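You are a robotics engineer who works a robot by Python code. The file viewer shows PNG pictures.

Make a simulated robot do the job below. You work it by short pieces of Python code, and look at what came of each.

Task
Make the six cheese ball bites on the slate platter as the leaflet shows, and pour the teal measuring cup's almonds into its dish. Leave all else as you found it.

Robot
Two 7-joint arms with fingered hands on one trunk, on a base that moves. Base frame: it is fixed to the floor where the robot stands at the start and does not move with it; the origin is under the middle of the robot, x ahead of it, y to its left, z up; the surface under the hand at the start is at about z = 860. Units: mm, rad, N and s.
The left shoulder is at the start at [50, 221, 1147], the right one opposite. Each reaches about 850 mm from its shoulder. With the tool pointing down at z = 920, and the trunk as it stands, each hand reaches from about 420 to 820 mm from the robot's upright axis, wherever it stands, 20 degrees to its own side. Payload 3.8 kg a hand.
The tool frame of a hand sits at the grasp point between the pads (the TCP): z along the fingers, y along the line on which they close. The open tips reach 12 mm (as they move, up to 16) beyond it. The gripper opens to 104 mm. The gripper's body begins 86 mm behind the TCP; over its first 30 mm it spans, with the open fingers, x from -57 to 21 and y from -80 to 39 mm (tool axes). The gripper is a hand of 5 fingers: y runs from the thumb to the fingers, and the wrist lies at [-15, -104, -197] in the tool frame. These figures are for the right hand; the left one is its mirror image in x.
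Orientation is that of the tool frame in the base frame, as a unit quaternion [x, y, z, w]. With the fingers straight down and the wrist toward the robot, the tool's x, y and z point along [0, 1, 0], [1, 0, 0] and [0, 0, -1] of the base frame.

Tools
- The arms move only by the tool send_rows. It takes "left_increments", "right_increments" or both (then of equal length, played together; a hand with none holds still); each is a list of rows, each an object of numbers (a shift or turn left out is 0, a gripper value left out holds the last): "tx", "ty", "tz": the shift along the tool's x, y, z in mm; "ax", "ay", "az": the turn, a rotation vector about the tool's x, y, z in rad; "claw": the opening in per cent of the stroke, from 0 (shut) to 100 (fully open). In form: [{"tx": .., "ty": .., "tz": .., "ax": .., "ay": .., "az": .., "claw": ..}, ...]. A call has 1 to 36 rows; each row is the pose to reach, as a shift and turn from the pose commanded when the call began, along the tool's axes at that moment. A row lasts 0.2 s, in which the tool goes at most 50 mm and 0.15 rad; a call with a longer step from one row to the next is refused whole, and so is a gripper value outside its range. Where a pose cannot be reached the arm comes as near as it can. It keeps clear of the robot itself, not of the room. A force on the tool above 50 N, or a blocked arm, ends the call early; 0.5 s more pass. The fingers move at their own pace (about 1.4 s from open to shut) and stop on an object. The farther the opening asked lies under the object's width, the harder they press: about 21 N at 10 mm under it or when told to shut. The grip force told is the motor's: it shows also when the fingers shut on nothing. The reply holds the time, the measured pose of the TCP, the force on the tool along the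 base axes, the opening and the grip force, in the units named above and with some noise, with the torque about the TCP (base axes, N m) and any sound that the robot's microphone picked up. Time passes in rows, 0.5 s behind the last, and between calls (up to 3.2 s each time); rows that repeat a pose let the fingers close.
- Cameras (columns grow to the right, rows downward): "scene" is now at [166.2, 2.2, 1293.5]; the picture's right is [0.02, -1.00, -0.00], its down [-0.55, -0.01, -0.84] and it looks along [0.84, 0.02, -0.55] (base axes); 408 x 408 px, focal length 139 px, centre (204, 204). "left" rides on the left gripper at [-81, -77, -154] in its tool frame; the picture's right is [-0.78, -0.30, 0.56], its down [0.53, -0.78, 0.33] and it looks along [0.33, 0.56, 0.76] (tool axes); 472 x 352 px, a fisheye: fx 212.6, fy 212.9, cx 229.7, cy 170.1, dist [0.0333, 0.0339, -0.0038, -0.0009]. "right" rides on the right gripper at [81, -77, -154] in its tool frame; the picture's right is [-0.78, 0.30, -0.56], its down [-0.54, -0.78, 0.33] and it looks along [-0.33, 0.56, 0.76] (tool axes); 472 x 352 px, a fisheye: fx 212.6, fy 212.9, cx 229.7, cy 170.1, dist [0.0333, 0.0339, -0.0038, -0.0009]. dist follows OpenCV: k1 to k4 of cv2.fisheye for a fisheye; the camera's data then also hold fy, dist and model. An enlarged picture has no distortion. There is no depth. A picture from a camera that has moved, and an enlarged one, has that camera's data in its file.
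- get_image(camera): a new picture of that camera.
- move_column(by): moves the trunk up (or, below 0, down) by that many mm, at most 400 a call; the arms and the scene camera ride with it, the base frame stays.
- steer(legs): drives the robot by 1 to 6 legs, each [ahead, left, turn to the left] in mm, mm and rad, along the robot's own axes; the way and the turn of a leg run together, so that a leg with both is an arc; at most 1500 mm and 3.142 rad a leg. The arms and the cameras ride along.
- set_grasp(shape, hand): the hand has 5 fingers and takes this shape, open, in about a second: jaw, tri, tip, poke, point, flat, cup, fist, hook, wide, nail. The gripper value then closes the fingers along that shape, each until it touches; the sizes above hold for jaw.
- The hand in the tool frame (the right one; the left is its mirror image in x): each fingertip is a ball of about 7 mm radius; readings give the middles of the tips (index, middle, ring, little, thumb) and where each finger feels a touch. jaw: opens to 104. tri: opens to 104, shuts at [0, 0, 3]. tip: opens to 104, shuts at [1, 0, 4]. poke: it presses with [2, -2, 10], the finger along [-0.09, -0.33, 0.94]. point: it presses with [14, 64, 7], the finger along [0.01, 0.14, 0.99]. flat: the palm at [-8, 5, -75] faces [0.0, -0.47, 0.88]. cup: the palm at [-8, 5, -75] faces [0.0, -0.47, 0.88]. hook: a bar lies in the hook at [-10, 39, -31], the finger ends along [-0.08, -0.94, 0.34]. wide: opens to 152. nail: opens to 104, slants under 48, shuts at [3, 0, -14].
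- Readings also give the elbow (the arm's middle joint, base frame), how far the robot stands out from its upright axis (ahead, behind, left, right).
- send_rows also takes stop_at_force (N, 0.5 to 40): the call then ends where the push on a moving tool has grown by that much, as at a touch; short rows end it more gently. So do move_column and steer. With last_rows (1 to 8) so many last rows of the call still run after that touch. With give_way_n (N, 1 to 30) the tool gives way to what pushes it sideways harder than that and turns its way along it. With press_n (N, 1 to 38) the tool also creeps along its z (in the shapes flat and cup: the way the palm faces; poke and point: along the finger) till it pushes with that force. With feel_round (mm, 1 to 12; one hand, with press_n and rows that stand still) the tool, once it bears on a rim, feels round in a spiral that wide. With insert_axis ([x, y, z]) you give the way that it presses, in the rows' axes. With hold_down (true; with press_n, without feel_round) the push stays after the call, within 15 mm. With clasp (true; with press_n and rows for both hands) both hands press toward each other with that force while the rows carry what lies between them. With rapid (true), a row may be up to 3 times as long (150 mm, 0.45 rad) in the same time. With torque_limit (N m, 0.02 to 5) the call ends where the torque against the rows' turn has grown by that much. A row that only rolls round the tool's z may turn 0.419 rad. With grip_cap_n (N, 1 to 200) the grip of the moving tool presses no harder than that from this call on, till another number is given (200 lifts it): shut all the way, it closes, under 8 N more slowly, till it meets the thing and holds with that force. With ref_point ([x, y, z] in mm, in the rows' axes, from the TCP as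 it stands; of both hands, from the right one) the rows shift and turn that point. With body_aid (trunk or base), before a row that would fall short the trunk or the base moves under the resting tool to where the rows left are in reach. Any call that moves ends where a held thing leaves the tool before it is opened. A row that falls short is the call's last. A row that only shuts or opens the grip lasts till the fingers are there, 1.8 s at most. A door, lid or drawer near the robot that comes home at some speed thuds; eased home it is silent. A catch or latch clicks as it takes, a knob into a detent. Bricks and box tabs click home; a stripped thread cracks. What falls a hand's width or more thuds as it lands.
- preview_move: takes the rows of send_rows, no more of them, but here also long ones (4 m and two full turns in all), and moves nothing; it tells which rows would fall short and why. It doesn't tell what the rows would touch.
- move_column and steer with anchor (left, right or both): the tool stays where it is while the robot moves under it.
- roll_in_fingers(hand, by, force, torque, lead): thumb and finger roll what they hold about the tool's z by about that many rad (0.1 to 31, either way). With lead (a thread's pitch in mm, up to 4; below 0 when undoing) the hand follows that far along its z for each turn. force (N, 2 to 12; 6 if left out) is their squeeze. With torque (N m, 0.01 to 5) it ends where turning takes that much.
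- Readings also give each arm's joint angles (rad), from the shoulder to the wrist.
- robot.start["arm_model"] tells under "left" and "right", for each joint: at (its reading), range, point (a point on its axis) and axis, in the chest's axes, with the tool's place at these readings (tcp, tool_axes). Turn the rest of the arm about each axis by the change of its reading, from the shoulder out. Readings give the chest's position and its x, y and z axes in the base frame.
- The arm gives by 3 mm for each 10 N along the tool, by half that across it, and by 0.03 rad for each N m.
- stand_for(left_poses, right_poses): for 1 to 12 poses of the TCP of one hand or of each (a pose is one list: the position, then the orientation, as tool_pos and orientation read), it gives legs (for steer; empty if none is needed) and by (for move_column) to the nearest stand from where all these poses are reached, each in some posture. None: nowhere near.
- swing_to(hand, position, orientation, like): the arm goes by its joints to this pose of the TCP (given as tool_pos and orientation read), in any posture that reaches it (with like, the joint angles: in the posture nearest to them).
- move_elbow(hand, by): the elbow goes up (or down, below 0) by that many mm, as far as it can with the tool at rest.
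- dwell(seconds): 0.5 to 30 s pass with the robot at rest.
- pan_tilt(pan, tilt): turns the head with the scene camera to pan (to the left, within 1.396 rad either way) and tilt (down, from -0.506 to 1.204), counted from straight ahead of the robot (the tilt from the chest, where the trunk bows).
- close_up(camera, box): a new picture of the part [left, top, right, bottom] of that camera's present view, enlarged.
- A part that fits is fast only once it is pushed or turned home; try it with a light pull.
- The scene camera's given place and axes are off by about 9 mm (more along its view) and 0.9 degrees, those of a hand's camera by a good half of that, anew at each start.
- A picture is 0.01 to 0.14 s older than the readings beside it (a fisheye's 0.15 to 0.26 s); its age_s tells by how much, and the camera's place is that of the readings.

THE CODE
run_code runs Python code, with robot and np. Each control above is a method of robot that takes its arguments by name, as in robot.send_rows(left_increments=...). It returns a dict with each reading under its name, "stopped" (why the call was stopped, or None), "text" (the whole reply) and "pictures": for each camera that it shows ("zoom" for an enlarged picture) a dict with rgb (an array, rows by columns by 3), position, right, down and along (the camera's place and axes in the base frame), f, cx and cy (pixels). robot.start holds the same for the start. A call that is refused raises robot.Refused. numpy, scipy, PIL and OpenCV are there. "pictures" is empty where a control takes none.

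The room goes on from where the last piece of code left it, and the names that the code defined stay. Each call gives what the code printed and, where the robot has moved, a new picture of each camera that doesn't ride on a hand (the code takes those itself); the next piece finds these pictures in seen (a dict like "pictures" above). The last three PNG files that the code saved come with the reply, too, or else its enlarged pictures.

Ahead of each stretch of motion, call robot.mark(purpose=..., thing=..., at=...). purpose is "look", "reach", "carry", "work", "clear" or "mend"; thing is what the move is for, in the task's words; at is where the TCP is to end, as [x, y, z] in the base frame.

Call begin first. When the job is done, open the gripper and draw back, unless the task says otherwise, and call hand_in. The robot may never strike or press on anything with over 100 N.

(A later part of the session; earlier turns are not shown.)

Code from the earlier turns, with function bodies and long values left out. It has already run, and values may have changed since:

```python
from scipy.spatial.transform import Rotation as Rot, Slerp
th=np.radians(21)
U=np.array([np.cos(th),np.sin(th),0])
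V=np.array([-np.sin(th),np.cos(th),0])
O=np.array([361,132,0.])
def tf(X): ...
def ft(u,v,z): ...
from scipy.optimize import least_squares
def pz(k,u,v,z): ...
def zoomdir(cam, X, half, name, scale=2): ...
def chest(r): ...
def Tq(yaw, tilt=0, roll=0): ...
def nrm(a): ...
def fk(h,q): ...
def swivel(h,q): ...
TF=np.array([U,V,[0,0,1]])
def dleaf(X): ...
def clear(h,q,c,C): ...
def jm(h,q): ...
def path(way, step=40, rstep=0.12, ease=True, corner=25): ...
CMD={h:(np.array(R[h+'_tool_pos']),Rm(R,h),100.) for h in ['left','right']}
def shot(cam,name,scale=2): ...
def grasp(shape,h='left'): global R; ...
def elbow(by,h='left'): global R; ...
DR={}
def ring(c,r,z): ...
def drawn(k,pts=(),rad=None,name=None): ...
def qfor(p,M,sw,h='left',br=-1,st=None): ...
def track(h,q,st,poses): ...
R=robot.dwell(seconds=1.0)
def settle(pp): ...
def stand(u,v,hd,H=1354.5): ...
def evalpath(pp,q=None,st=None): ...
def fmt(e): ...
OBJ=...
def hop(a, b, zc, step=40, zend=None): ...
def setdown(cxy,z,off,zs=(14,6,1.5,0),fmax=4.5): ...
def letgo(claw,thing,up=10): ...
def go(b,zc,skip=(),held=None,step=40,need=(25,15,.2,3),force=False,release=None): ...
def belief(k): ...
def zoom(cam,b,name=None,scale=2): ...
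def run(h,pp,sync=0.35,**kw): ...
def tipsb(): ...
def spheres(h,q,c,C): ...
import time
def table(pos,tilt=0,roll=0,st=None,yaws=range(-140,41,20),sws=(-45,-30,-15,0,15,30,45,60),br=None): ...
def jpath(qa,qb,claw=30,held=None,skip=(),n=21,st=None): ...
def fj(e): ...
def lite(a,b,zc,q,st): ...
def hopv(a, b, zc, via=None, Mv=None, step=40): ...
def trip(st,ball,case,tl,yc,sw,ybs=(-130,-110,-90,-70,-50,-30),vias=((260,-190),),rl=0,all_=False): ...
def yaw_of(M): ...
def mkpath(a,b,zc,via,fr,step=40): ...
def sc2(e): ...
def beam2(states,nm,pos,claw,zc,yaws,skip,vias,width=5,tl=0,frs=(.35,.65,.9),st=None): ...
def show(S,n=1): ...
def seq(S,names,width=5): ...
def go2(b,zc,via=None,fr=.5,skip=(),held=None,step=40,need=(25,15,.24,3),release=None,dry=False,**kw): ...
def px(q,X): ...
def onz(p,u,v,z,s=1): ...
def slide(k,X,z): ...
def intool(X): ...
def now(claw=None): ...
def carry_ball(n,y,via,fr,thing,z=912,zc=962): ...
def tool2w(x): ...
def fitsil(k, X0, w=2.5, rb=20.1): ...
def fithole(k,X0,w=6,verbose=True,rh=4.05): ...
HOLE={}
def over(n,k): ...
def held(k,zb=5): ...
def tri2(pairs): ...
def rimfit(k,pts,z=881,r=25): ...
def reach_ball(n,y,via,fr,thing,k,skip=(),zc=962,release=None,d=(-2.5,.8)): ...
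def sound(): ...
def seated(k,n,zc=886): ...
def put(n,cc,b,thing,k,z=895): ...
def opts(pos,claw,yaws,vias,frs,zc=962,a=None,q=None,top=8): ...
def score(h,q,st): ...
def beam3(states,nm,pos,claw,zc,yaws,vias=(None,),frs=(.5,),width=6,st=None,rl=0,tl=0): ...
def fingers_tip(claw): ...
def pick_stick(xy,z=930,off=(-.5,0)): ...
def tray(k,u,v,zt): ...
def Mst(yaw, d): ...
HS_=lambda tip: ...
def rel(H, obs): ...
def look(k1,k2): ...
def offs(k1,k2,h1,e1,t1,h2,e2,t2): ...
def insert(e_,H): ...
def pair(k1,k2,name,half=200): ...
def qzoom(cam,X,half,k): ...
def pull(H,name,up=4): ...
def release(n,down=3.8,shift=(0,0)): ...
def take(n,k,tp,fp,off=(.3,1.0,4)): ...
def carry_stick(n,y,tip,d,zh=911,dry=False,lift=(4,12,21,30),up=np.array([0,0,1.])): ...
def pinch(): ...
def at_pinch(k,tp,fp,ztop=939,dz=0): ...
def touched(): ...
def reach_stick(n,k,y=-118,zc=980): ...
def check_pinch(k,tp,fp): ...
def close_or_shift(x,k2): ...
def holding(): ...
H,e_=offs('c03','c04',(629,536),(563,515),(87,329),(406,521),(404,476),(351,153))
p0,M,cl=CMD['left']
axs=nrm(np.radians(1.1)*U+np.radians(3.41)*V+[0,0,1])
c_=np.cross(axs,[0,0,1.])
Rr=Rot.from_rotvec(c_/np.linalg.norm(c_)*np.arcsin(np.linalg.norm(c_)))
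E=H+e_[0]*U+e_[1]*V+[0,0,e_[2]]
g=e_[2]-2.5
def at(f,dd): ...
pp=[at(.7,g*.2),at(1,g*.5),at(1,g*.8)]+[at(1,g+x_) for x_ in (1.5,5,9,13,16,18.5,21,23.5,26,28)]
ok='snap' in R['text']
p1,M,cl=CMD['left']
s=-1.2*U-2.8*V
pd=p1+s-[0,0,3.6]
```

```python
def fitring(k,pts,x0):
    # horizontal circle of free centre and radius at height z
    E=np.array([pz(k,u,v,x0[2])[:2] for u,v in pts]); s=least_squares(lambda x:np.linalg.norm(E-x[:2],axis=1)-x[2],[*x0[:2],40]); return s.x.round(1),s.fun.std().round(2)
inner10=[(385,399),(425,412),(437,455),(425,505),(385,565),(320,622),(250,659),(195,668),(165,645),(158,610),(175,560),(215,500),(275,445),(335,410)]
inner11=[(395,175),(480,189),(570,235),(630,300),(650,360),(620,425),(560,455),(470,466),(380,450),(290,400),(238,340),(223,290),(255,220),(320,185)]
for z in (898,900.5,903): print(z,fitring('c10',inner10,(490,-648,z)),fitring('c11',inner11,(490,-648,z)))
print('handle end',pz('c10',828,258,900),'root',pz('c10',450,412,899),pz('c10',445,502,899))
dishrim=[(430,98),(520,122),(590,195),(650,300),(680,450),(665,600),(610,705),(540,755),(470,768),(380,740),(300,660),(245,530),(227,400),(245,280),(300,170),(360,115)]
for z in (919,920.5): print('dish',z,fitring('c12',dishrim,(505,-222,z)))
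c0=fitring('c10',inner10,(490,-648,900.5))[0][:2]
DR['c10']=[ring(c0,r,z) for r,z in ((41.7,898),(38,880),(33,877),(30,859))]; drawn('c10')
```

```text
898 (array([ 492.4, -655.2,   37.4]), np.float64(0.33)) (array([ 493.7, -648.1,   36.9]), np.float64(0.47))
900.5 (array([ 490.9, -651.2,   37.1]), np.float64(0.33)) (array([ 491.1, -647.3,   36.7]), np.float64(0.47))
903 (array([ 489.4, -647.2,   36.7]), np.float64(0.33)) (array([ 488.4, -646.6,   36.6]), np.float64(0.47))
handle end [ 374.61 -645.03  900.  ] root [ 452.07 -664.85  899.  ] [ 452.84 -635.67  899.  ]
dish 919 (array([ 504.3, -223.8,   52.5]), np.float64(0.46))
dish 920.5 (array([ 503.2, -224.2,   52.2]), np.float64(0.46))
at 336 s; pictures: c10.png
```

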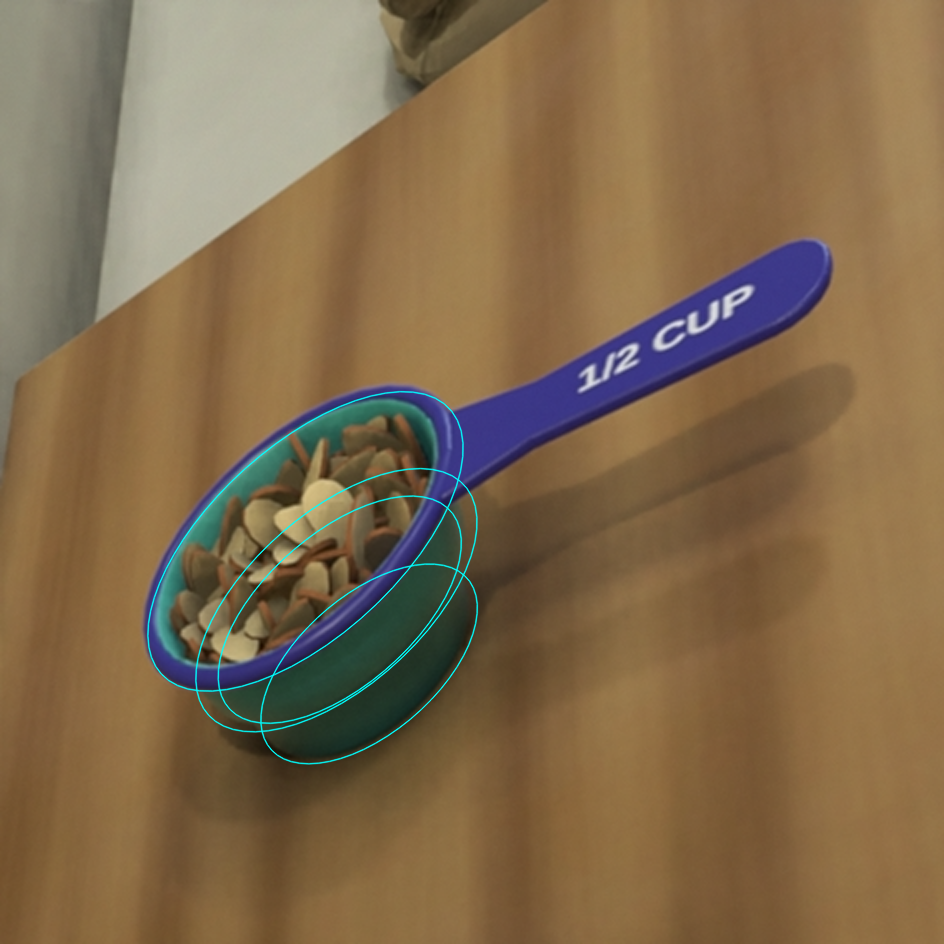

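```python
def fingers_tri(claw):
    g=claw*.52+7
    L_=[[0,-g,3,8.5],[0,-(.65*g+21),-17,10],[0,-(.3*g+36),-45,13],[0,-42,-68,21],[27,25,-52,10],[27,2,-48,9],[42,20,-58,10],[40,0,-55,9]]
    for x in (-8,8.5): L_+=[[x,g,4,8],[x,.7*g+16,-13,9],[x,.3*g+32,-38,10]]
    return np.array(L_,float)
DISH=np.array([504,-223.]); MC=np.array([490,-648,902.])
def cup_pts(ah):
    # cup frame: origin rim centre, x to the lip, z up; ah = handle azimuth (deg, from +x, anticlockwise seen from above)
    an=np.radians(np.arange(0,360,10.)); L_=[[r*np.cos(a),r*np.sin(a),z,s] for r,z,s in ((39,-2.5,2.6),(36,-10,1),(34.5,-20,1),(30.5,-26,1),(29,-35,1),(27.5,-42,1),(18,-42,1)) for a in an]
    a=np.radians(ah); L_+=[[r*np.cos(a)-w*np.sin(a),r*np.sin(a)+w*np.cos(a),-3,3] for r in range(46,116,8) for w in (-8,0,8)]
    return np.array(L_)
def cupM(yaw,theta):
    a=th+np.radians(yaw+90); x=np.array([np.cos(a),np.sin(a),0]); z=np.array([0,0,1.]); return np.array([x,np.cross(z,x),z]).T@Rot.from_rotvec([0,np.radians(theta),0]).as_matrix()
def tool_of(c,Mc,rel_): return c+Mc@rel_[0],Mc@rel_[1]
def make_rel(yg,l0,dz=-6): Mc=cupM(yg,0); M=Tq(yg,0,l0); return (np.array([0,0,dz-4.])-Mc.T@M@np.array([0,0,4.]),Mc.T@M)
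def roomd(X,r,held=False):
    # X in table coordinates
    out={}; dr=np.linalg.norm(X[:,:2]-DISH,axis=1); d_=np.hypot(dr-51,X[:,2]-918.5)-2
    if not held: d_=np.where((dr<51),X[:,2]-920.5,np.where(X[:,2]<918.5,dr-53,d_))
    out['dish']=(d_-r).min(); out['table']=(X[:,2]-np.where((X[:,0]>425)&(X[:,0]<590)&(X[:,1]>-515)&(X[:,1]<-145),872.5,np.where((X[:,0]<330)&(X[:,0]>15)&(X[:,1]>-565)&(X[:,1]<-70),np.where(X[:,1]>-260,875,887),859))-r).min()
    S_=np.array([HOLE[n][0][:2] for n in HOLE]); ds=np.linalg.norm(X[:,None,:2]-S_[None],axis=2)
    out['stick']=(np.hypot(np.maximum(ds-3.5,0),np.maximum(X[:,2:3]-961,0))-r[:,None]).min(); out['ball']=(np.hypot(np.maximum(ds-25,0),np.maximum(X[:,2:3]-903,0))-r[:,None]).min()
    return out
def fulleval(pp,q=None,rel_=None,CPT=None,st=None,skiptable=0):
    st=st or chest(R); e=evalpath(pp,q,st); Q=track('left',np.array(R['left_joint angles']) if q is None else q,st,[(p,M) for p,M,_ in pp]); m={}
    for i,((p,M,cl),q_) in enumerate(zip(pp,Q)):
        X,r=spheres('left',q_,*st); F=fingers_tri(max(cl,78)); X=np.r_[X,p+F[:,:3]@M.T]; r=np.r_[r,F[:,3]]
        for k_,v_ in roomd((X-O)@TF.T,r).items(): m['h_'+k_]=min(m.get('h_'+k_,(1e9,0)),(round(float(v_)),i))
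        if rel_ is not None:
            Mc=M@rel_[1].T; c=p-Mc@rel_[0]; X=(c+CPT[:,:3]@Mc.T-O)@TF.T
            for k_,v_ in roomd(X,CPT[:,3],True).items():
                if k_!='table' or i>=skiptable: m['c_'+k_]=min(m.get('c_'+k_,(1e9,0)),(round(float(v_)),i))
            m['c_leaf']=min(m.get('c_leaf',(1e9,0)),(round(float(dleaf(c+CPT[:,:3]@Mc.T).min())),i))
    e['m']=m; e['Q']=Q; return e
for yg in (-38,-44):
    for l0 in (0,12,24,36):
        rel_=make_rel(yg,l0); pg,Mg=tool_of(ft(*MC),cupM(yg,0),rel_)
        pp=hop((CMD['left'][0],CMD['left'][1],100),(pg,Mg,100),995); e=fulleval(pp); print(yg,l0,fmt(e),{k:v for k,v in e['m'].items() if v[0]<30})
```

```text
-38 0 leaf 8 wall 94 jm 0.61 dq 0.26 sw -29 n 12 j4 0.65 q [0.92, 0.42, -0.94, 0.65, 0.84, -0.64, 0.19] {'h_table': (25, 11), 'h_stick': (25, 0)}
-38 12 leaf 3 wall 101 jm 0.67 dq 0.29 sw -30 n 12 j4 0.70 q [0.91, 0.38, -0.97, 0.7, 0.49, -0.73, 0.4] {'h_table': (23, 11), 'h_stick': (25, 0)}
-38 24 leaf -0 wall 109 jm 0.63 dq 0.35 sw -31 n 12 j4 0.66 q [0.91, 0.3, -1.0, 0.66, 0.22, -0.82, 0.51] {'h_table': (22, 11), 'h_stick': (25, 0)}
-38 36 leaf -12 wall 117 jm 0.47 dq 0.41 sw -31 n 12 j4 0.51 q [0.94, 0.18, -1.05, 0.51, -0.01, -0.87, 0.59] {'h_table': (20, 11), 'h_stick': (24, 0)}
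-44 0 leaf 11 wall 93 jm 0.56 dq 0.23 sw -29 n 12 j4 0.59 q [0.93, 0.42, -0.93, 0.59, 0.99, -0.63, -0.05] {'h_table': (25, 11), 'h_stick': (25, 0)}
-44 12 leaf 3 wall 101 jm 0.68 dq 0.27 sw -29 n 12 j4 0.72 q [0.9, 0.41, -0.97, 0.72, 0.59, -0.69, 0.24] {'h_table': (23, 11), 'h_stick': (25, 0)}
-44 24 leaf -4 wall 110 jm 0.70 dq 0.33 sw -30 n 12 j4 0.74 q [0.89, 0.36, -0.99, 0.74, 0.27, -0.77, 0.4] {'h_table': (22, 11), 'h_stick': (25, 0)}
-44 36 leaf -16 wall 118 jm 0.63 dq 0.39 sw -31 n 12 j4 0.67 q [0.89, 0.27, -1.03, 0.67, 0.0, -0.84, 0.5] {'h_table': (20, 11), 'h_stick': (24, 0)}
at 336 s; pictures: none, as the robot has not moved
```

```python
for S_ in [(-206,-479,-37.8),(-212,-520,-37.8),(-212,-555,-37.8)]:
    st=stand(*S_); print(S_)
    for yg,l0 in [(-42,10),(-42,25),(-55,25),(-55,40)]:
        rel_=make_rel(yg,l0); pg,Mg=tool_of(ft(*MC),cupM(yg,0),rel_); s=f'  {yg},{l0}:'
        for sw in (0,15,30,45,60):
            q=qfor(pg,Mg,sw,st=st)
            s+=f' | {sw}: --' if q is None else f" | {sw}: lf {clear('left',q,*st)[0]:.0f} jm {jm('left',q).min():.2f} j4 {q[3]:.2f} j5 {q[4]:.1f} j6 {q[5]:.2f}"
        print(s)
```

```text
(-206, -479, -37.8)
  -42,10: | 0: lf 37 jm 0.69 j4 0.72 j5 0.9 j6 -0.58 | 15: lf 56 jm 0.69 j4 0.72 j5 1.1 j6 -0.51 | 30: lf 74 jm 0.47 j4 0.72 j5 1.3 j6 -0.42 | 45: lf 89 jm 0.19 j4 0.72 j5 1.5 j6 -0.34 | 60: --
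  -42,25: | 0: lf 33 jm 0.70 j4 0.73 j5 0.6 j6 -0.74 | 15: lf 51 jm 0.70 j4 0.73 j5 0.7 j6 -0.68 | 30: lf 62 jm 0.44 j4 0.73 j5 0.9 j6 -0.62 | 45: lf 67 jm 0.17 j4 0.73 j5 1.1 j6 -0.55 | 60: --
  -55,25: | 0: lf 32 jm 0.80 j4 0.84 j5 0.6 j6 -0.59 | 15: lf 54 jm 0.73 j4 0.84 j5 0.7 j6 -0.53 | 30: lf 68 jm 0.44 j4 0.84 j5 0.9 j6 -0.46 | 45: lf 68 jm 0.17 j4 0.84 j5 1.0 j6 -0.38 | 60: --
  -55,40: | 0: lf 18 jm 0.81 j4 0.84 j5 0.2 j6 -0.75 | 15: lf 33 jm 0.70 j4 0.84 j5 0.4 j6 -0.72 | 30: lf 42 jm 0.42 j4 0.84 j5 0.5 j6 -0.68 | 45: lf 42 jm 0.15 j4 0.84 j5 0.6 j6 -0.62 | 60: --
(-212, -520, -37.8)
  -42,10: | 0: lf 37 jm 0.83 j4 0.87 j5 0.9 j6 -0.58 | 15: lf 61 jm 0.78 j4 0.87 j5 1.0 j6 -0.50 | 30: lf 83 jm 0.47 j4 0.87 j5 1.2 j6 -0.40 | 45: lf 98 jm 0.18 j4 0.87 j5 1.3 j6 -0.31 | 60: --
  -42,25: | 0: lf 32 jm 0.87 j4 0.91 j5 0.5 j6 -0.75 | 15: lf 56 jm 0.74 j4 0.91 j5 0.6 j6 -0.69 | 30: lf 70 jm 0.44 j4 0.91 j5 0.8 j6 -0.62 | 45: lf 75 jm 0.16 j4 0.91 j5 0.9 j6 -0.54 | 60: --
  -55,25: | 0: lf 32 jm 0.94 j4 0.97 j5 0.6 j6 -0.59 | 15: lf 59 jm 0.75 j4 0.97 j5 0.7 j6 -0.52 | 30: lf 68 jm 0.44 j4 0.97 j5 0.7 j6 -0.45 | 45: lf 68 jm 0.16 j4 0.97 j5 0.8 j6 -0.37 | 60: --
  -55,40: | 0: lf 20 jm 0.96 j4 1.00 j5 0.2 j6 -0.76 | 15: lf 37 jm 0.72 j4 1.00 j5 0.3 j6 -0.73 | 30: lf 42 jm 0.42 j4 1.00 j5 0.4 j6 -0.69 | 45: lf 42 jm 0.15 j4 1.00 j5 0.5 j6 -0.64 | 60: --
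(-212, -555, -37.8)
  -42,10: | 0: lf 38 jm 0.96 j4 0.99 j5 0.9 j6 -0.58 | 15: lf 65 jm 0.80 j4 0.99 j5 1.0 j6 -0.49 | 30: lf 92 jm 0.46 j4 0.99 j5 1.1 j6 -0.39 | 45: lf 103 jm 0.16 j4 0.99 j5 1.2 j6 -0.28 | 60: --
  -42,25: | 0: lf 33 jm 1.01 j4 1.04 j5 0.5 j6 -0.76 | 15: lf 61 jm 0.75 j4 1.04 j5 0.6 j6 -0.70 | 30: lf 75 jm 0.43 j4 1.04 j5 0.7 j6 -0.63 | 45: lf 75 jm 0.14 j4 1.04 j5 0.8 j6 -0.54 | 60: --
  -55,25: | 0: lf 33 jm 1.05 j4 1.09 j5 0.6 j6 -0.59 | 15: lf 63 jm 0.77 j4 1.09 j5 0.6 j6 -0.52 | 30: lf 68 jm 0.44 j4 1.09 j5 0.6 j6 -0.45 | 45: lf 68 jm 0.14 j4 1.09 j5 0.6 j6 -0.37 | 60: --
  -55,40: | 0: lf 20 jm 1.07 j4 1.12 j5 0.2 j6 -0.77 | 15: lf 40 jm 0.74 j4 1.12 j5 0.2 j6 -0.74 | 30: lf 42 jm 0.42 j4 1.12 j5 0.3 j6 -0.70 | 45: lf 42 jm 0.13 j4 1.12 j5 0.4 j6 -0.65 | 60: --
at 336 s; pictures: none, as the robot has not moved
```

```python
def cup_at_lip(yp,theta,lp,lz,lat=0):
    Mc=cupM(yp,theta); M0=cupM(yp,0); lip=ft(*DISH,lz)+M0[:,0]*lp+M0[:,1]*lat; return lip-Mc@np.array([37.,0,0]),Mc
def lipz(theta): return np.interp(theta,[0,15,30,45,60,75,90,115],[978,962,950,944,939,937,938,944])
def lipp(theta): return np.interp(theta,[0,30,60,90,115],[0,-4,-10,-14,-14])
def pour_path(yp,rel_,ths,cl=60): return [(*tool_of(*cup_at_lip(yp,t,lipp(t),lipz(t)),rel_),cl) for t in ths]
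def carry_path(yg,yp,rel_,cl=60,c0=None,zc=1020,step=30,rstep=.085,via=None):
    c0=ft(*MC) if c0 is None else c0; c1,_=cup_at_lip(yp,0,lipp(0),lipz(0)); f=lambda t,z,r:(*tool_of(np.array([*(c0+(c1-c0)*t)[:2],z]),cupM(yg+(yp-yg)*r,0),rel_),cl)
    return path([f(0,c0[2],0),f(0,c0[2]+55,0),f(.1,zc-15,.05),f(.25,zc,.2),f(.95,zc,.95),f(1,c1[2]+12,1),f(1,c1[2],1)],step=step,rstep=rstep,corner=18)
t0=time.time()
for yg,l0 in [(-56,24)]:
    rel_=make_rel(yg,l0); CPT=cup_pts(178-(yg+90)); pg,Mg=tool_of(ft(*MC),cupM(yg,0),rel_)
    for sw in (5,20):
        q=qfor(pg,Mg,sw)
        for yp in (0,15,30,45,60):
            e1=fulleval(carry_path(yg,yp,rel_,step=60,rstep=.15),q,rel_,CPT,skiptable=3); e2=fulleval(pour_path(yp,rel_,np.arange(8,116,8)),e1['q'],rel_,CPT)
            print(sw,yp,'carry',fmt(e1),{k:v for k,v in e1['m'].items() if v[0]<15}); print('        pour',fmt(e2),{k:v for k,v in e2['m'].items() if v[0]<20})
print(time.time()-t0)
```

```text
5 0 carry leaf 57 wall 95 jm 0.91 dq 0.23 sw 16 n 10 j4 0.95 q [1.12, 1.34, -1.61, 1.46, 0.65, -1.04, 1.11] {'c_stick': (11, 9)}
        pour leaf 89 wall 95 jm 0.01 dq 0.87 sw -15 n 14 j4 0.16 q [0.31, 0.91, -0.21, 0.24, 2.84, -1.31, -0.61] {'h_dish': (12, 13), 'c_dish': (3, 3), 'c_stick': (15, 0)}
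5 15 carry leaf 57 wall 80 jm 0.74 dq 0.22 sw 14 n 12 j4 0.95 q [1.13, 1.21, -1.58, 1.29, 0.72, -1.2, 1.21] {}
        pour leaf 129 wall 81 jm 0.47 dq 0.62 sw 40 n 14 j4 0.50 q [0.27, 1.06, -1.12, 0.5, 0.99, 1.12, 2.21] {'h_dish': (5, 13), 'c_dish': (3, 3), 'c_stick': (13, 4)}
5 30 carry leaf 56 wall 69 jm 0.61 dq 0.21 sw 11 n 14 j4 0.95 q [1.13, 1.07, -1.53, 1.05, 0.78, -1.34, 1.28] {}
        pour leaf 140 wall 71 jm 0.01 dq 1.33 sw -48 n 14 j4 0.98 q [-0.16, 0.52, 0.6, 0.98, -0.54, 0.64, 2.53] {'h_dish': (5, 13), 'c_dish': (3, 3), 'c_stick': (12, 4)}
5 45 carry leaf 57 wall 55 jm 0.51 dq 0.21 sw 8 n 15 j4 0.70 q [1.15, 0.88, -1.48, 0.7, 0.83, -1.42, 1.3] {'c_stick': (11, 14)}
        pour leaf 84 wall 66 jm 0.01 dq 1.37 sw -76 n 14 j4 0.91 q [-0.05, 0.21, 0.87, 1.21, -0.94, 0.44, 2.62] {'h_dish': (5, 13), 'c_dish': (3, 3), 'c_stick': (15, 0)}
5 60 carry leaf 57 wall 21 jm 0.15 dq 0.40 sw 3 n 17 j4 0.19 q [1.18, 0.67, -1.41, 0.27, 0.84, -1.47, 1.29] {}
        pour leaf 1 wall 23 jm 0.01 dq 0.95 sw -107 n 14 j4 0.49 q [0.19, -0.06, 1.15, 1.33, -1.25, 0.36, 2.55] {'h_dish': (5, 13), 'c_dish': (3, 3), 'c_stick': (18, 0)}
20 0 carry leaf 74 wall 95 jm 0.60 dq 0.23 sw 22 n 10 j4 0.95 q [1.41, 1.32, -1.97, 1.46, 0.69, -1.0, 1.17] {'c_stick': (11, 9)}
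        pour leaf 89 wall 95 jm 0.01 dq 1.20 sw -15 n 14 j4 0.16 q [0.31, 0.91, -0.21, 0.24, 2.84, -1.31, -0.61] {'h_dish': (12, 13), 'c_dish': (3, 3), 'c_stick': (15, 0)}
20 15 carry leaf 74 wall 80 jm 0.63 dq 0.22 sw 22 n 12 j4 0.95 q [1.39, 1.19, -1.94, 1.28, 0.82, -1.14, 1.27] {}
        pour leaf 129 wall 81 jm 0.47 dq 0.93 sw 40 n 14 j4 0.50 q [0.28, 1.06, -1.14, 0.5, 1.0, 1.13, 2.21] {'h_dish': (5, 13), 'c_dish': (3, 3), 'c_stick': (13, 4)}
20 30 carry leaf 74 wall 69 jm 0.64 dq 0.21 sw 22 n 14 j4 0.95 q [1.35, 1.05, -1.89, 1.05, 0.94, -1.26, 1.34] {}
        pour leaf 140 wall 71 jm 0.01 dq 1.34 sw -48 n 14 j4 0.98 q [-0.16, 0.52, 0.6, 0.98, -0.54, 0.64, 2.54] {'h_dish': (5, 13), 'c_dish': (3, 3), 'c_stick': (12, 4)}
20 45 carry leaf 74 wall 55 jm 0.58 dq 0.21 sw 22 n 15 j4 0.70 q [1.29, 0.88, -1.83, 0.7, 1.07, -1.35, 1.35] {'c_stick': (11, 14)}
        pour leaf 84 wall 66 jm 0.01 dq 1.73 sw -76 n 14 j4 0.91 q [-0.05, 0.21, 0.87, 1.21, -0.94, 0.44, 2.62] {'h_dish': (5, 13), 'c_dish': (3, 3), 'c_stick': (15, 0)}
20 60 carry leaf 74 wall 21 jm 0.15 dq 0.40 sw 21 n 17 j4 0.18 q [1.23, 0.67, -1.75, 0.26, 1.14, -1.43, 1.31] {}
        pour leaf 1 wall 23 jm 0.01 dq 1.35 sw -107 n 14 j4 0.49 q [0.19, -0.06, 1.15, 1.33, -1.25, 0.36, 2.55] {'h_dish': (5, 13), 'c_dish': (3, 3), 'c_stick': (18, 0)}
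5.539826154708862
at 336 s; pictures: none, as the robot has not moved
```

```python
yg,l0=-56,24; rel_=make_rel(yg,l0); CPT=cup_pts(178-(yg+90))
def pour_path(ypf,rel_,ths,cl=60): return [(*tool_of(*cup_at_lip(ypf(t),t,lipp(t),lipz(t)),rel_),cl) for t in ths]
t0=time.time(); res=[]
for y0 in (-10,0,10,20,30):
    for y1 in (15,22,30,38,46):
        if y1<y0: continue
        ypf=lambda t:y0+(y1-y0)*np.clip(t/115,0,1); pp=pour_path(ypf,rel_,np.arange(0,116,5))
        for sw in (-15,0,15,30,45):
            q=qfor(pp[0][0],pp[0][1],sw)
            if q is None: continue
            e=evalpath(pp[1:],q); res.append((min(e['jm']*160,e['leaf'],(e['j4']-.35)*200,70)-150*max(0,e['dq']-.12),y0,y1,sw,e))
res.sort(key=lambda x:-x[0])
for s,y0,y1,sw,e in res[:14]: print(round(s),y0,y1,sw,fmt(e))
print(time.time()-t0)
```

```text
70 -10 22 -15 leaf 92 wall 93 jm 0.67 dq 0.09 sw -71 n 23 j4 0.71 q [0.09, 0.51, 0.88, 0.71, 2.13, -1.01, -0.47]
70 -10 30 -15 leaf 91 wall 92 jm 0.77 dq 0.09 sw -76 n 23 j4 0.92 q [0.04, 0.37, 0.94, 0.92, 2.09, -0.84, -0.44]
70 -10 38 -15 leaf 84 wall 91 jm 0.65 dq 0.12 sw -82 n 23 j4 1.07 q [0.04, 0.24, 0.99, 1.07, 2.06, -0.69, -0.45]
70 -10 38 15 leaf 124 wall 91 jm 0.90 dq 0.10 sw 53 n 23 j4 1.07 q [0.38, 1.26, -1.5, 1.07, 1.91, 1.11, 1.59]
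70 10 38 -15 leaf 107 wall 83 jm 0.61 dq 0.10 sw -8 n 23 j4 1.07 q [-0.34, 0.82, 0.06, 1.07, 0.88, 0.62, 1.71]
70 10 46 -15 leaf 107 wall 83 jm 0.66 dq 0.10 sw -38 n 23 j4 1.18 q [-0.29, 0.52, 0.41, 1.18, 0.53, 0.41, 1.68]
68 0 46 -15 leaf 106 wall 87 jm 0.67 dq 0.13 sw -14 n 23 j4 1.18 q [-0.37, 0.75, 0.12, 1.18, 1.15, 0.58, 1.38]
68 0 22 -15 leaf 98 wall 91 jm 0.64 dq 0.13 sw -66 n 23 j4 0.71 q [0.06, 0.53, 0.81, 0.71, 2.22, -0.98, -0.49]
67 10 30 -15 leaf 108 wall 84 jm 0.54 dq 0.14 sw 14 n 23 j4 0.92 q [-0.22, 1.01, -0.32, 0.92, 1.0, 0.82, 1.87]
65 0 30 -15 leaf 99 wall 89 jm 0.68 dq 0.15 sw -71 n 23 j4 0.92 q [0.01, 0.39, 0.88, 0.92, 2.18, -0.81, -0.47]
58 -10 46 0 leaf 108 wall 90 jm 0.54 dq 0.20 sw -34 n 23 j4 1.18 q [-0.31, 0.56, 0.36, 1.18, 0.66, 0.44, 1.6]
57 0 38 -15 leaf 92 wall 88 jm 0.67 dq 0.21 sw -77 n 23 j4 1.07 q [0.0, 0.27, 0.93, 1.07, 2.15, -0.66, -0.48]
53 20 46 -15 leaf 103 wall 76 jm 0.49 dq 0.23 sw -63 n 23 j4 1.18 q [-0.14, 0.3, 0.71, 1.18, -0.38, 0.4, 2.26]
47 -10 46 -15 leaf 58 wall 90 jm 0.53 dq 0.19 sw -89 n 23 j4 1.18 q [0.06, 0.13, 1.02, 1.18, 2.05, -0.56, -0.5]
17.35910439491272
at 336 s; pictures: none, as the robot has not moved
```

```python
t0=time.time(); res=[]; pg,Mg=tool_of(ft(*MC),cupM(yg,0),rel_)
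for y0 in (-25,-15,-5,5):
    qs=[evalpath(carry_path(yg,y0,rel_,step=70,rstep=.2),qfor(pg,Mg,sw))['q'] for sw in (6,16,26)]; print(y0,[round(np.degrees(swivel('left',q))) for q in qs])
    for y1 in (26,32,38,44):
        for pw in (.6,1,1.6):
            ypf=lambda t:y0+(y1-y0)*np.clip(t/115,0,1)**pw; pp=pour_path(ypf,rel_,np.arange(5,116,5)); es=[evalpath(pp,q) for q in qs]
            res.append((min(min(e['jm']*160,e['leaf'],(e['j4']-.35)*200,70)-150*max(0,e['dq']-.1) for e in es),y0,y1,pw,es))
res.sort(key=lambda x:-x[0])
for s,y0,y1,pw,es in res[:8]: print(round(s),y0,y1,pw,fmt(es[1]),[round(e['dq'],2) for e in es],[round(e['sw']) for e in es])
print(time.time()-t0)
```

```text
-25 [22, 22, 23]
-15 [20, 22, 24]
-5 [18, 21, 25]
5 [16, 20, 25]
43 5 32 1.6 leaf 139 wall 89 jm 0.48 dq 0.12 sw 69 n 23 j4 0.96 q [0.73, 1.21, -2.06, 0.96, 1.96, 1.21, 1.77] [np.float64(0.17), np.float64(0.12), np.float64(0.12)] [63, 69, 74]
11 -5 32 1 leaf 129 wall 91 jm 0.56 dq 0.38 sw 67 n 23 j4 0.96 q [0.69, 1.22, -1.99, 0.96, 1.93, 1.19, 1.77] [np.float64(0.45), np.float64(0.38), np.float64(0.31)] [59, 67, 75]
-108 -25 26 1.6 leaf 117 wall 94 jm 0.01 dq 0.83 sw -38 n 23 j4 0.83 q [-0.14, 0.64, 0.44, 0.83, 2.85, -0.77, -0.7] [np.float64(0.75), np.float64(0.83), np.float64(0.83)] [-38, -38, -38]
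-119 -25 32 1 leaf 117 wall 94 jm 0.01 dq 0.89 sw -43 n 23 j4 0.96 q [-0.18, 0.55, 0.52, 0.96, 2.85, -0.63, -0.75] [np.float64(0.89), np.float64(0.89), np.float64(0.9)] [-43, -43, -43]
-129 -25 32 1.6 leaf 117 wall 95 jm 0.01 dq 0.97 sw -43 n 23 j4 0.96 q [-0.18, 0.55, 0.52, 0.96, 2.85, -0.63, -0.75] [np.float64(0.77), np.float64(0.97), np.float64(0.97)] [-43, -43, -43]
-131 -15 38 1.6 leaf 118 wall 94 jm 0.01 dq 0.78 sw -50 n 23 j4 1.07 q [-0.19, 0.45, 0.59, 1.07, 2.85, -0.52, -0.82] [np.float64(0.77), np.float64(0.78), np.float64(0.98)] [-50, -50, -50]
-139 -15 44 1.6 leaf 115 wall 94 jm 0.01 dq 1.04 sw -58 n 23 j4 1.15 q [-0.17, 0.36, 0.65, 1.15, 2.85, -0.42, -0.9] [np.float64(1.04), np.float64(1.04), np.float64(1.04)] [-58, -58, -58]
-148 -15 32 1.6 leaf 118 wall 95 jm 0.01 dq 0.90 sw -43 n 23 j4 0.96 q [-0.18, 0.55, 0.52, 0.96, 2.85, -0.63, -0.75] [np.float64(0.68), np.float64(0.9), np.float64(1.1)] [-43, -43, -43]
26.331266164779663
at 336 s; pictures: none, as the robot has not moved
```

```python
KN=np.array([0,30,55,75,95,115.]); t0=time.time(); st=chest(R)
qarr=lambda y0,sw:evalpath(carry_path(yg,y0,rel_,step=80,rstep=.25),qfor(pg,Mg,sw))['q']
def pcost(Y,cases,verbose=False):
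    ypf=lambda t:np.interp(t,KN,Y); c=[]
    for sw,dy,dl in cases:
        pp=pour_path(lambda t:ypf(t)+dy,make_rel(yg,l0+dl),np.arange(0,116,7.18)); q=qfor(pp[0][0],pp[0][1],sw)
        Q=track('left',q,st,[(p,M) for p,M,_ in pp[1:]]); dq=np.abs(np.diff(np.r_[[q],Q],axis=0)).max(); J=min(jm('left',x).min() for x in Q)
        c.append(dq+3*max(0,.45-J)+2*max(0,.7-Q[:,3].min()))
        if verbose: print('   ',sw,dy,dl,'dq %.2f jm %.2f'%(dq,J),Q[-1].round(2),round(np.degrees(swivel('left',Q[-1]))))
    return max(c)+.0006*np.abs(np.diff(Y)).sum()+.0008*np.abs(np.diff(Y,2)).sum()
cases=[(16,3,0),(26,-3,0),(21,3,3),(21,-3,-3)]
Y=np.array([5,8,13,18,25,32.]); cb=pcost(Y,cases); print(cb); rng=np.random.default_rng(0); n=0
while time.time()-t0<100:
    Y2=Y+rng.normal(0,2.5,6)*(rng.random(6)<.6)+rng.normal(0,1.5); c2=pcost(Y2,cases); n+=1
    if c2<cb: Y,cb=Y2,c2
print(n,cb,Y); pcost(Y,cases+[(21,0,0),(10,0,0),(32,0,0),(21,6,0),(21,-6,0)],True)
```

```text
2.725338131245243
201 2.6554545125058824 [-0.01  9.02 16.74 22.48 28.18 30.7 ]
    16 3 0 dq 1.31 jm 0.01 [-0.14  0.46  0.64  1.   -0.5   0.62  2.48] -53
    26 -3 0 dq 1.09 jm 0.38 [ 0.15  1.19 -1.11  0.87  1.45  1.03  1.85] 44
    21 3 3 dq 0.93 jm 0.01 [ 2.96  2.56 -2.56  0.92 -0.45  0.62  2.51] -43
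    21 -3 -3 dq 0.21 jm 0.34 [ 0.73  1.12 -2.18  0.8   1.97  1.29  1.93] 77
    21 0 0 dq 1.31 jm 0.01 [-0.14  0.52  0.59  0.94 -0.44  0.68  2.48] -48
    10 0 0 dq 1.19 jm 0.01 [-0.14  0.52  0.59  0.94 -0.44  0.68  2.47] -48
    32 0 0 dq 1.77 jm 0.01 [ 0.95  1.13 -2.47  0.94  2.13  1.3   1.85] 83
    21 6 0 dq 1.39 jm 0.01 [-0.13  0.4   0.7   1.05 -0.57  0.57  2.49] -58
    21 -6 0 dq 1.54 jm 0.01 [-0.12  0.66  0.42  0.79  2.85 -0.8  -0.69] -37
at 336 s; pictures: none, as the robot has not moved
```

```python
t0=time.time(); res=[]
for sw in (-22,-32,-42):
    for y0,y1 in [(-15,18),(-10,22),(-10,28),(0,20),(0,26),(10,22),(20,22),(-20,26)]:
        o=[]
        for dsw,dy,dl in [(0,0,0),(5,3,3),(5,-3,-3)]:
            pp=pour_path(lambda t:y0+dy+(y1-y0)*t/115,make_rel(yg,l0+dl),np.arange(0,116,7.18)); q=qfor(pp[0][0],pp[0][1],sw+dsw)
            o.append(evalpath(pp[1:],q))
        print(sw,y0,y1,fmt(o[0]),'worst dq %.2f jm %.2f j4 %.2f'%(max(e['dq'] for e in o),min(e['jm'] for e in o),min(e['j4'] for e in o)))
print(time.time()-t0)
```

```text
-22 -15 18 leaf 83 wall 95 jm 0.51 dq 0.15 sw -77 n 16 j4 0.54 q [0.18, 0.57, 0.94, 0.54, 2.01, -1.13, -0.5] worst dq 0.24 jm 0.15 j4 0.19
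-22 -10 22 leaf 85 wall 93 jm 0.67 dq 0.12 sw -77 n 16 j4 0.71 q [0.12, 0.49, 0.96, 0.71, 2.02, -1.03, -0.45] worst dq 0.18 jm 0.43 j4 0.46
-22 -10 28 leaf 83 wall 93 jm 0.78 dq 0.12 sw -80 n 16 j4 0.88 q [0.08, 0.38, 1.0, 0.88, 2.0, -0.91, -0.42] worst dq 0.15 jm 0.69 j4 0.72
-22 0 20 leaf 89 wall 91 jm 0.60 dq 0.16 sw -72 n 16 j4 0.63 q [0.12, 0.54, 0.89, 0.63, 2.1, -1.06, -0.48] worst dq 0.34 jm 0.21 j4 0.25
-22 0 26 leaf 90 wall 90 jm 0.78 dq 0.16 sw -75 n 16 j4 0.83 q [0.06, 0.43, 0.93, 0.83, 2.08, -0.92, -0.45] worst dq 0.26 jm 0.62 j4 0.65
-22 10 22 leaf 97 wall 85 jm 0.67 dq 0.25 sw -68 n 16 j4 0.71 q [0.07, 0.52, 0.83, 0.71, 2.19, -0.99, -0.49] worst dq 0.25 jm 0.43 j4 0.46
-22 20 22 leaf 101 wall 77 jm 0.56 dq 0.39 sw 19 n 16 j4 0.71 q [-0.04, 1.02, -0.53, 0.71, 0.82, 0.96, 2.11] worst dq 0.67 jm 0.24 j4 0.46
-22 -20 26 leaf 81 wall 94 jm 0.79 dq 0.11 sw -81 n 16 j4 0.83 q [0.1, 0.4, 1.01, 0.83, 1.97, -0.96, -0.42] worst dq 0.13 jm 0.62 j4 0.65
-32 -15 18 leaf 76 wall 95 jm 0.51 dq 0.15 sw -85 n 16 j4 0.54 q [0.22, 0.55, 1.05, 0.54, 1.87, -1.17, -0.48] worst dq 0.24 jm 0.15 j4 0.19
-32 -10 22 leaf 75 wall 93 jm 0.67 dq 0.12 sw -85 n 16 j4 0.71 q [0.17, 0.46, 1.06, 0.71, 1.88, -1.07, -0.44] worst dq 0.18 jm 0.43 j4 0.46
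-32 -10 28 leaf 72 wall 93 jm 0.75 dq 0.11 sw -87 n 16 j4 0.88 q [0.13, 0.35, 1.09, 0.88, 1.87, -0.95, -0.4] worst dq 0.13 jm 0.69 j4 0.72
-32 0 20 leaf 80 wall 91 jm 0.60 dq 0.15 sw -81 n 16 j4 0.63 q [0.17, 0.51, 1.01, 0.63, 1.94, -1.1, -0.46] worst dq 0.34 jm 0.21 j4 0.25
-32 0 26 leaf 78 wall 90 jm 0.79 dq 0.14 sw -83 n 16 j4 0.83 q [0.12, 0.4, 1.04, 0.83, 1.94, -0.97, -0.42] worst dq 0.17 jm 0.62 j4 0.65
-32 10 22 leaf 84 wall 85 jm 0.67 dq 0.18 sw -77 n 16 j4 0.71 q [0.12, 0.49, 0.95, 0.71, 2.02, -1.03, -0.45] worst dq 0.24 jm 0.43 j4 0.46
-32 20 22 leaf 84 wall 77 jm 0.65 dq 0.27 sw -71 n 16 j4 0.71 q [0.08, 0.51, 0.88, 0.71, 2.13, -1.0, -0.47] worst dq 0.55 jm 0.43 j4 0.46
-32 -20 26 leaf 70 wall 94 jm 0.78 dq 0.11 sw -88 n 16 j4 0.83 q [0.16, 0.38, 1.11, 0.83, 1.84, -1.01, -0.4] worst dq 0.12 jm 0.62 j4 0.65
-42 -15 18 leaf 69 wall 95 jm 0.51 dq 0.15 sw -93 n 16 j4 0.54 q [0.26, 0.53, 1.16, 0.54, 1.73, -1.2, -0.47] worst dq 0.24 jm 0.15 j4 0.19
-42 -10 22 leaf 65 wall 93 jm 0.67 dq 0.12 sw -93 n 16 j4 0.71 q [0.22, 0.44, 1.17, 0.71, 1.74, -1.12, -0.42] worst dq 0.18 jm 0.43 j4 0.46
-42 -10 28 leaf 61 wall 93 jm 0.72 dq 0.11 sw -95 n 16 j4 0.88 q [0.19, 0.32, 1.19, 0.88, 1.74, -1.01, -0.39] worst dq 0.12 jm 0.68 j4 0.72
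-42 0 20 leaf 70 wall 91 jm 0.60 dq 0.15 sw -89 n 16 j4 0.63 q [0.21, 0.49, 1.12, 0.63, 1.8, -1.14, -0.45] worst dq 0.34 jm 0.21 j4 0.25
-42 0 26 leaf 67 wall 90 jm 0.77 dq 0.13 sw -90 n 16 j4 0.83 q [0.17, 0.37, 1.14, 0.83, 1.8, -1.02, -0.4] worst dq 0.15 jm 0.62 j4 0.65
-42 10 22 leaf 66 wall 85 jm 0.67 dq 0.16 sw -85 n 16 j4 0.71 q [0.17, 0.46, 1.07, 0.71, 1.88, -1.08, -0.43] worst dq 0.23 jm 0.43 j4 0.46
-42 20 22 leaf 64 wall 77 jm 0.63 dq 0.21 sw -80 n 16 j4 0.71 q [0.13, 0.48, 0.99, 0.71, 1.97, -1.05, -0.45] worst dq 0.27 jm 0.43 j4 0.46
-42 -20 26 leaf 59 wall 94 jm 0.75 dq 0.10 sw -96 n 16 j4 0.83 q [0.21, 0.35, 1.21, 0.83, 1.71, -1.06, -0.39] worst dq 0.11 jm 0.62 j4 0.65
8.234209537506104
at 336 s; pictures: none, as the robot has not moved
```

```python
a=(CMD['left'][0],CMD['left'][1],100)
for tgt in [(490,-648,1000),(490,-648,1020),(485,-600,1005),(480,-560,1000)]:
    pgx,Mx=tool_of(ft(tgt[0],tgt[1],tgt[2]+6),cupM(yg,0),rel_); pp=settle(path([a,(a[0]+(pgx-a[0])*.15+[0,0,10],a[1],100),(pgx,Mx,100)])); e=fulleval(pp); print(tgt,fmt(e),{k:v for k,v in e['m'].items() if v[0]<30})
    for sw in (15,30):
        q=qfor(pgx,Mx,sw); P=fk('left',q)[2]; P0=fk('left',e['q'])[2]; pp2=path([(pgx,Mx,100),(pg+[0,0,50],Mg,100),(pg,Mg,100)]); print('     sw',sw,'elbow by',round((P[3]-P0[3])[2]),fmt(evalpath(pp2,q)))
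```

```text
(490, -648, 1000) leaf 21 wall 113 jm 0.80 dq 0.27 sw -27 n 11 j4 1.16 q [0.92, 0.6, -0.96, 1.16, 0.52, -0.93, 0.13] {'h_stick': (23, 0)}
     sw 15 elbow by 98 leaf 60 wall 113 jm 0.67 dq 0.12 sw 18 n 4 j4 0.82 q [1.22, 0.48, -1.89, 0.82, 0.81, -0.48, 0.58]
     sw 30 elbow by 131 leaf 70 wall 113 jm 0.38 dq 0.12 sw 34 n 4 j4 0.82 q [1.33, 0.43, -2.19, 0.82, 0.92, -0.41, 0.73]
(490, -648, 1020) leaf 27 wall 113 jm 0.80 dq 0.27 sw -27 n 11 j4 1.20 q [0.94, 0.62, -0.95, 1.2, 0.54, -0.97, 0.12] {'h_stick': (24, 0)}
     sw 15 elbow by 103 leaf 61 wall 113 jm 0.66 dq 0.10 sw 19 n 5 j4 0.82 q [1.23, 0.48, -1.91, 0.82, 0.81, -0.48, 0.59]
     sw 30 elbow by 137 leaf 70 wall 113 jm 0.36 dq 0.10 sw 35 n 5 j4 0.82 q [1.34, 0.42, -2.2, 0.82, 0.93, -0.4, 0.74]
(485, -600, 1005) leaf 33 wall 117 jm 0.79 dq 0.28 sw -24 n 10 j4 1.34 q [0.83, 0.75, -0.91, 1.34, 0.55, -0.94, 0.13] {'h_stick': (23, 0)}
     sw 15 elbow by 107 leaf 60 wall 113 jm 0.67 dq 0.15 sw 18 n 5 j4 0.82 q [1.22, 0.48, -1.9, 0.82, 0.81, -0.48, 0.58]
     sw 30 elbow by 146 leaf 70 wall 113 jm 0.33 dq 0.15 sw 35 n 5 j4 0.82 q [1.34, 0.42, -2.21, 0.82, 0.93, -0.4, 0.74]
(480, -560, 1000) leaf 55 wall 118 jm 0.79 dq 0.31 sw -21 n 9 j4 1.36 q [0.74, 0.87, -0.87, 1.46, 0.57, -0.92, 0.14] {'h_stick': (23, 0)}
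     sw 15 elbow by 106 leaf 60 wall 113 jm 0.67 dq 0.15 sw 18 n 6 j4 0.82 q [1.22, 0.48, -1.89, 0.82, 0.81, -0.48, 0.58]
     sw 30 elbow by 148 leaf 70 wall 113 jm 0.29 dq 0.15 sw 37 n 6 j4 0.82 q [1.35, 0.41, -2.24, 0.82, 0.94, -0.39, 0.76]
at 336 s; pictures: none, as the robot has not moved
```

```python
fingers=fingers_tri
robot.mark(purpose='reach',thing='teal measuring cup',at=pg.tolist())
pgx,Mx=tool_of(ft(480,-560,1004),cupM(yg,0),rel_); a=CMD['left']
pp=settle(path([a,(a[0]+(pgx-a[0])*.15+[0,0,10],a[1],50),(pgx,Mx,100)],step=36,rstep=.1)); e=fulleval(pp); print(fmt(e),{k:v for k,v in e['m'].items() if v[0]<30})
if e['leaf']>40 and e['m']['h_stick'][0]>12:
    run('left',pp); grasp('tri'); elbow(110); print(R['stopped'])
    zoomdir('left',ft(470,-648,895),48,'c13')
```

```text
leaf 54 wall 118 jm 0.78 dq 0.27 sw -21 n 10 j4 1.35 q [0.74, 0.87, -0.87, 1.45, 0.57, -0.91, 0.14] {'h_stick': (21, 0)}
t=337.9 stop=None tcp [ 479.41 -560.96  999.  ] err [ 0.76 -0.05  1.35] rot [-5.03  5.1   0.54] yaw -56.0 F [0.0, 0.1, 0.2] w 95.7 g 0.0 sw -21 clr [ 53.99 122.48] q [0.73, 0.87, -0.85, 1.45, 0.58, -0.92, 0.13] H 1357.6
tri 92.8 [[-8.6, 59.3, 3.5], [8.9, 51.6, 4.1], [25.7, -7.1, -55.9], [35.9, -7.5, -61.9], [0.1, -58.9, 0.5]]
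t=340.7 stop=None tcp [ 479.13 -560.86  998.7 ] err [0.21 0.07 0.57] rot [-1.16  3.02  0.59] yaw -56.0 F [0.2, -0.5, 0.8] w 95.6 g 0.1 sw 16 clr [ 75.11 122.53] q [1.46, 0.96, -1.93, 1.45, 0.77, -0.66, 0.58] H 1356.6
elbow [ 223.58 -249.39 1325.6 ]
None
at 341 s; pictures: scene, c13.png
```

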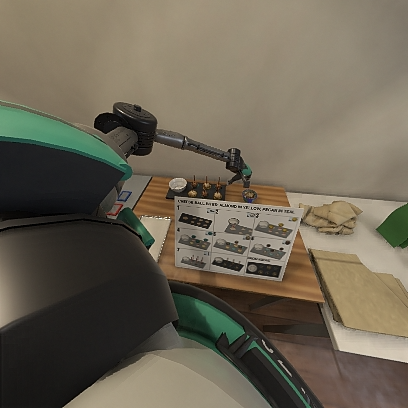

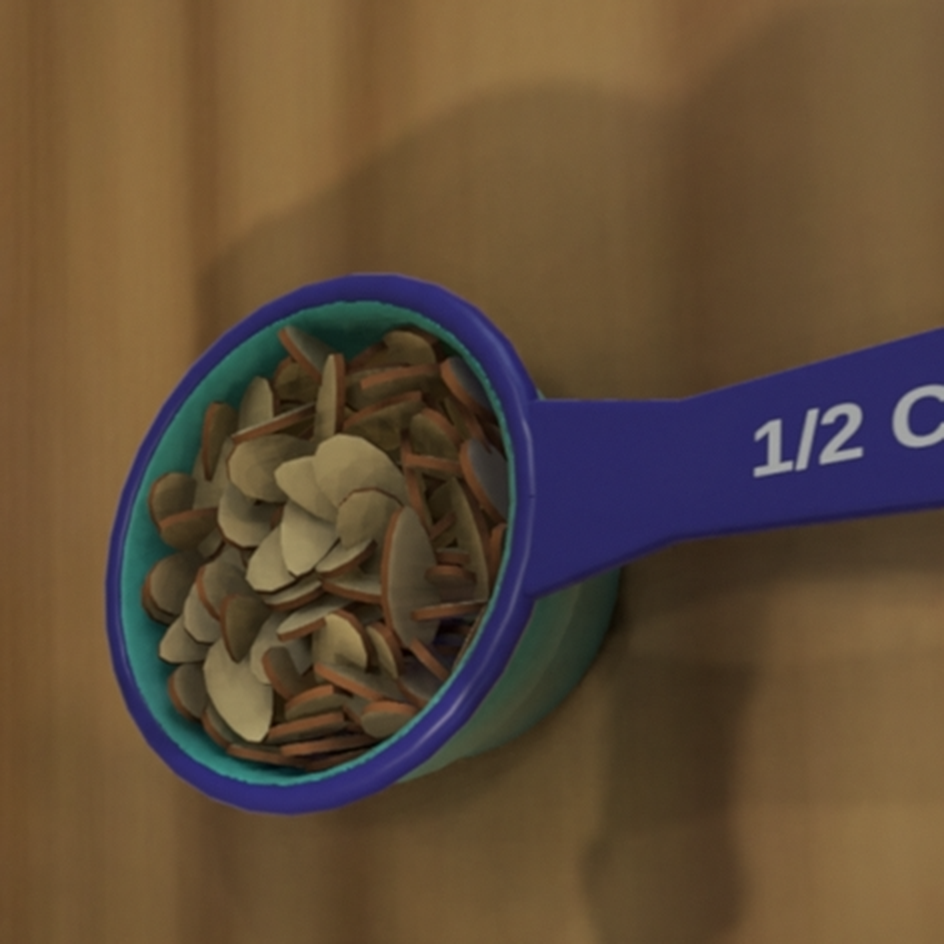

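```python
inner13=[(360,301),(430,318),(485,380),(512,470),(505,570),(470,655),(410,730),(340,770),(275,785),(205,765),(150,705),(122,610),(130,520),(165,435),(220,365),(290,316)]
for z in (900,902,904): print(z,fitring('c13',inner13,(490,-648,z)))
print('handle',pz('c13',685,470,900),pz('c13',940,420,900))
c0=fitring('c13',inner13,(490,-648,902))[0][:2]
pg,Mg=tool_of(ft(*c0,902),cupM(yg,0),rel_); off=Mg[:,1]*3
a=CMD['left']; pp=settle(path([a,(pg+off+[0,0,62],Mg,100),(pg+off+[0,0,30],Mg,100)],step=34,corner=16)); e=fulleval(pp); print(fmt(e),{k:v for k,v in e['m'].items() if v[0]<30})
if e['leaf']>40 and e['m']['h_stick'][0]>12:
    run('left',pp); zoomdir('left',ft(*c0,900),80,'c14'); print(R['left_fingertips'])
```

```text
900 (array([ 490.6, -648.4,   36.9]), np.float64(0.19))
902 (array([ 489. , -647.7,   36.5]), np.float64(0.19))
904 (array([ 487.4, -646.9,   36.2]), np.float64(0.19))
handle [ 430.57 -644.09  900.  ] [ 402.13 -642.12  900.  ]
leaf 74 wall 112 jm 0.64 dq 0.13 sw 19 n 7 j4 0.94 q [1.3, 0.54, -1.91, 0.94, 0.83, -0.54, 0.58] {}
t=344.4 stop=None tcp [ 487.61 -652.05  925.3 ] err [-1.72 -0.96 -0.35] rot [-2.02  4.46 -1.02] yaw -56.1 F [0.6, -0.2, 0.0] w 95.6 g 0.1 sw 19 clr [ 73.31 113.43] q [1.3, 0.54, -1.91, 0.94, 0.83, -0.54, 0.58] H 1356.2
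[[-8.6, 59.3, 3.5], [9.2, 59.4, 4.9], [25.7, -7.1, -55.9], [35.9, -7.5, -61.9], [0.1, -58.9, 0.5]]
at 344 s; pictures: scene, c14.png
```

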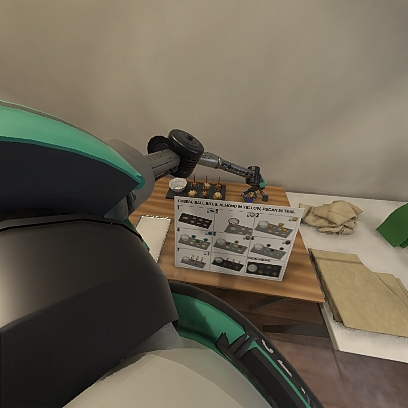

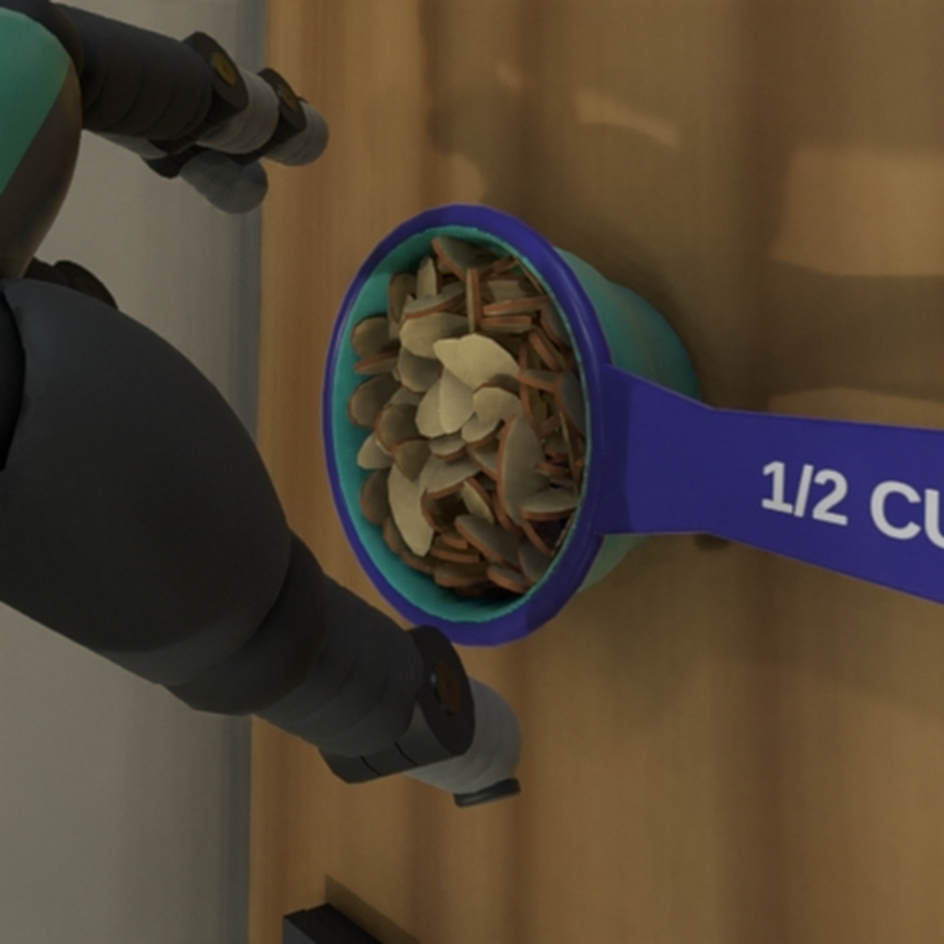

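```python
inner14=[(465,226),(520,258),(565,325),(587,420),(583,505),(560,565),(520,608),(475,622),(420,605),(370,550),(338,470),(333,390),(348,320),(385,260),(425,233)]
for z in (900,902,904): print(z,fitring('c14',inner14,(490,-648,z)))
zs=np.array([900,902,904]); fs=np.array([fitring('c14',inner14,(490,-648,z))[0] for z in zs]); print('z for r=36.6',np.interp(-36.6,-fs[:,2],zs))
```

```text
900 (array([ 491.5, -647.9,   36.8]), np.float64(0.42))
902 (array([ 489.1, -648.1,   36.3]), np.float64(0.42))
904 (array([ 486.8, -648.3,   35.8]), np.float64(0.41))
z for r=36.6 900.8
at 344 s; pictures: none, as the robot has not moved
```

```python
CUP0=ft(489.6,-648.1,901.5); rel_=make_rel(yg,l0,dz=-7.5); pg,Mg=tool_of(CUP0,cupM(yg,0),rel_); print(tf(pg))
pp=[(pg+Mg[:,1]*.5+[0,0,z],Mg,97) for z in (22,11,3,0)]+[(pg,Mg,60)]; print(fmt(evalpath(pp)))
run('left',pp,grip_cap_n=12); print(R['left_fingertips'])
zoomdir('left',CUP0,80,'c15')
```

```text
[ 488.25 -649.01  893.65]
leaf 60 wall 113 jm 0.65 dq 0.05 sw 20 n 5 j4 0.81 q [1.23, 0.48, -1.92, 0.81, 0.82, -0.47, 0.59]
t=349.1 stop=None tcp [ 489.57 -650.02  894.3 ] err [ 1.32 -1.01  0.65] rot [-2.02  4.46 -1.02] yaw -56.1 F [1.2, -0.3, 1.0] w 64.2 g 4.6 sw 19 clr [ 59.33 113.46] q [1.23, 0.48, -1.9, 0.82, 0.82, -0.48, 0.58] H 1356.2
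    left_touch : [[-8.0, 34.4, 3.7], [8.7, 34.3, 3.0], None, None, [0.9, -34.8, 1.9]]
[[-9.3, 37.9, 4.4], [8.3, 39.8, 4.1], [23.5, -7.1, -61.5], [35.9, -6.7, -67.2], [0.0, -40.2, 3.2]]
at 349 s; pictures: scene, c15.png
```

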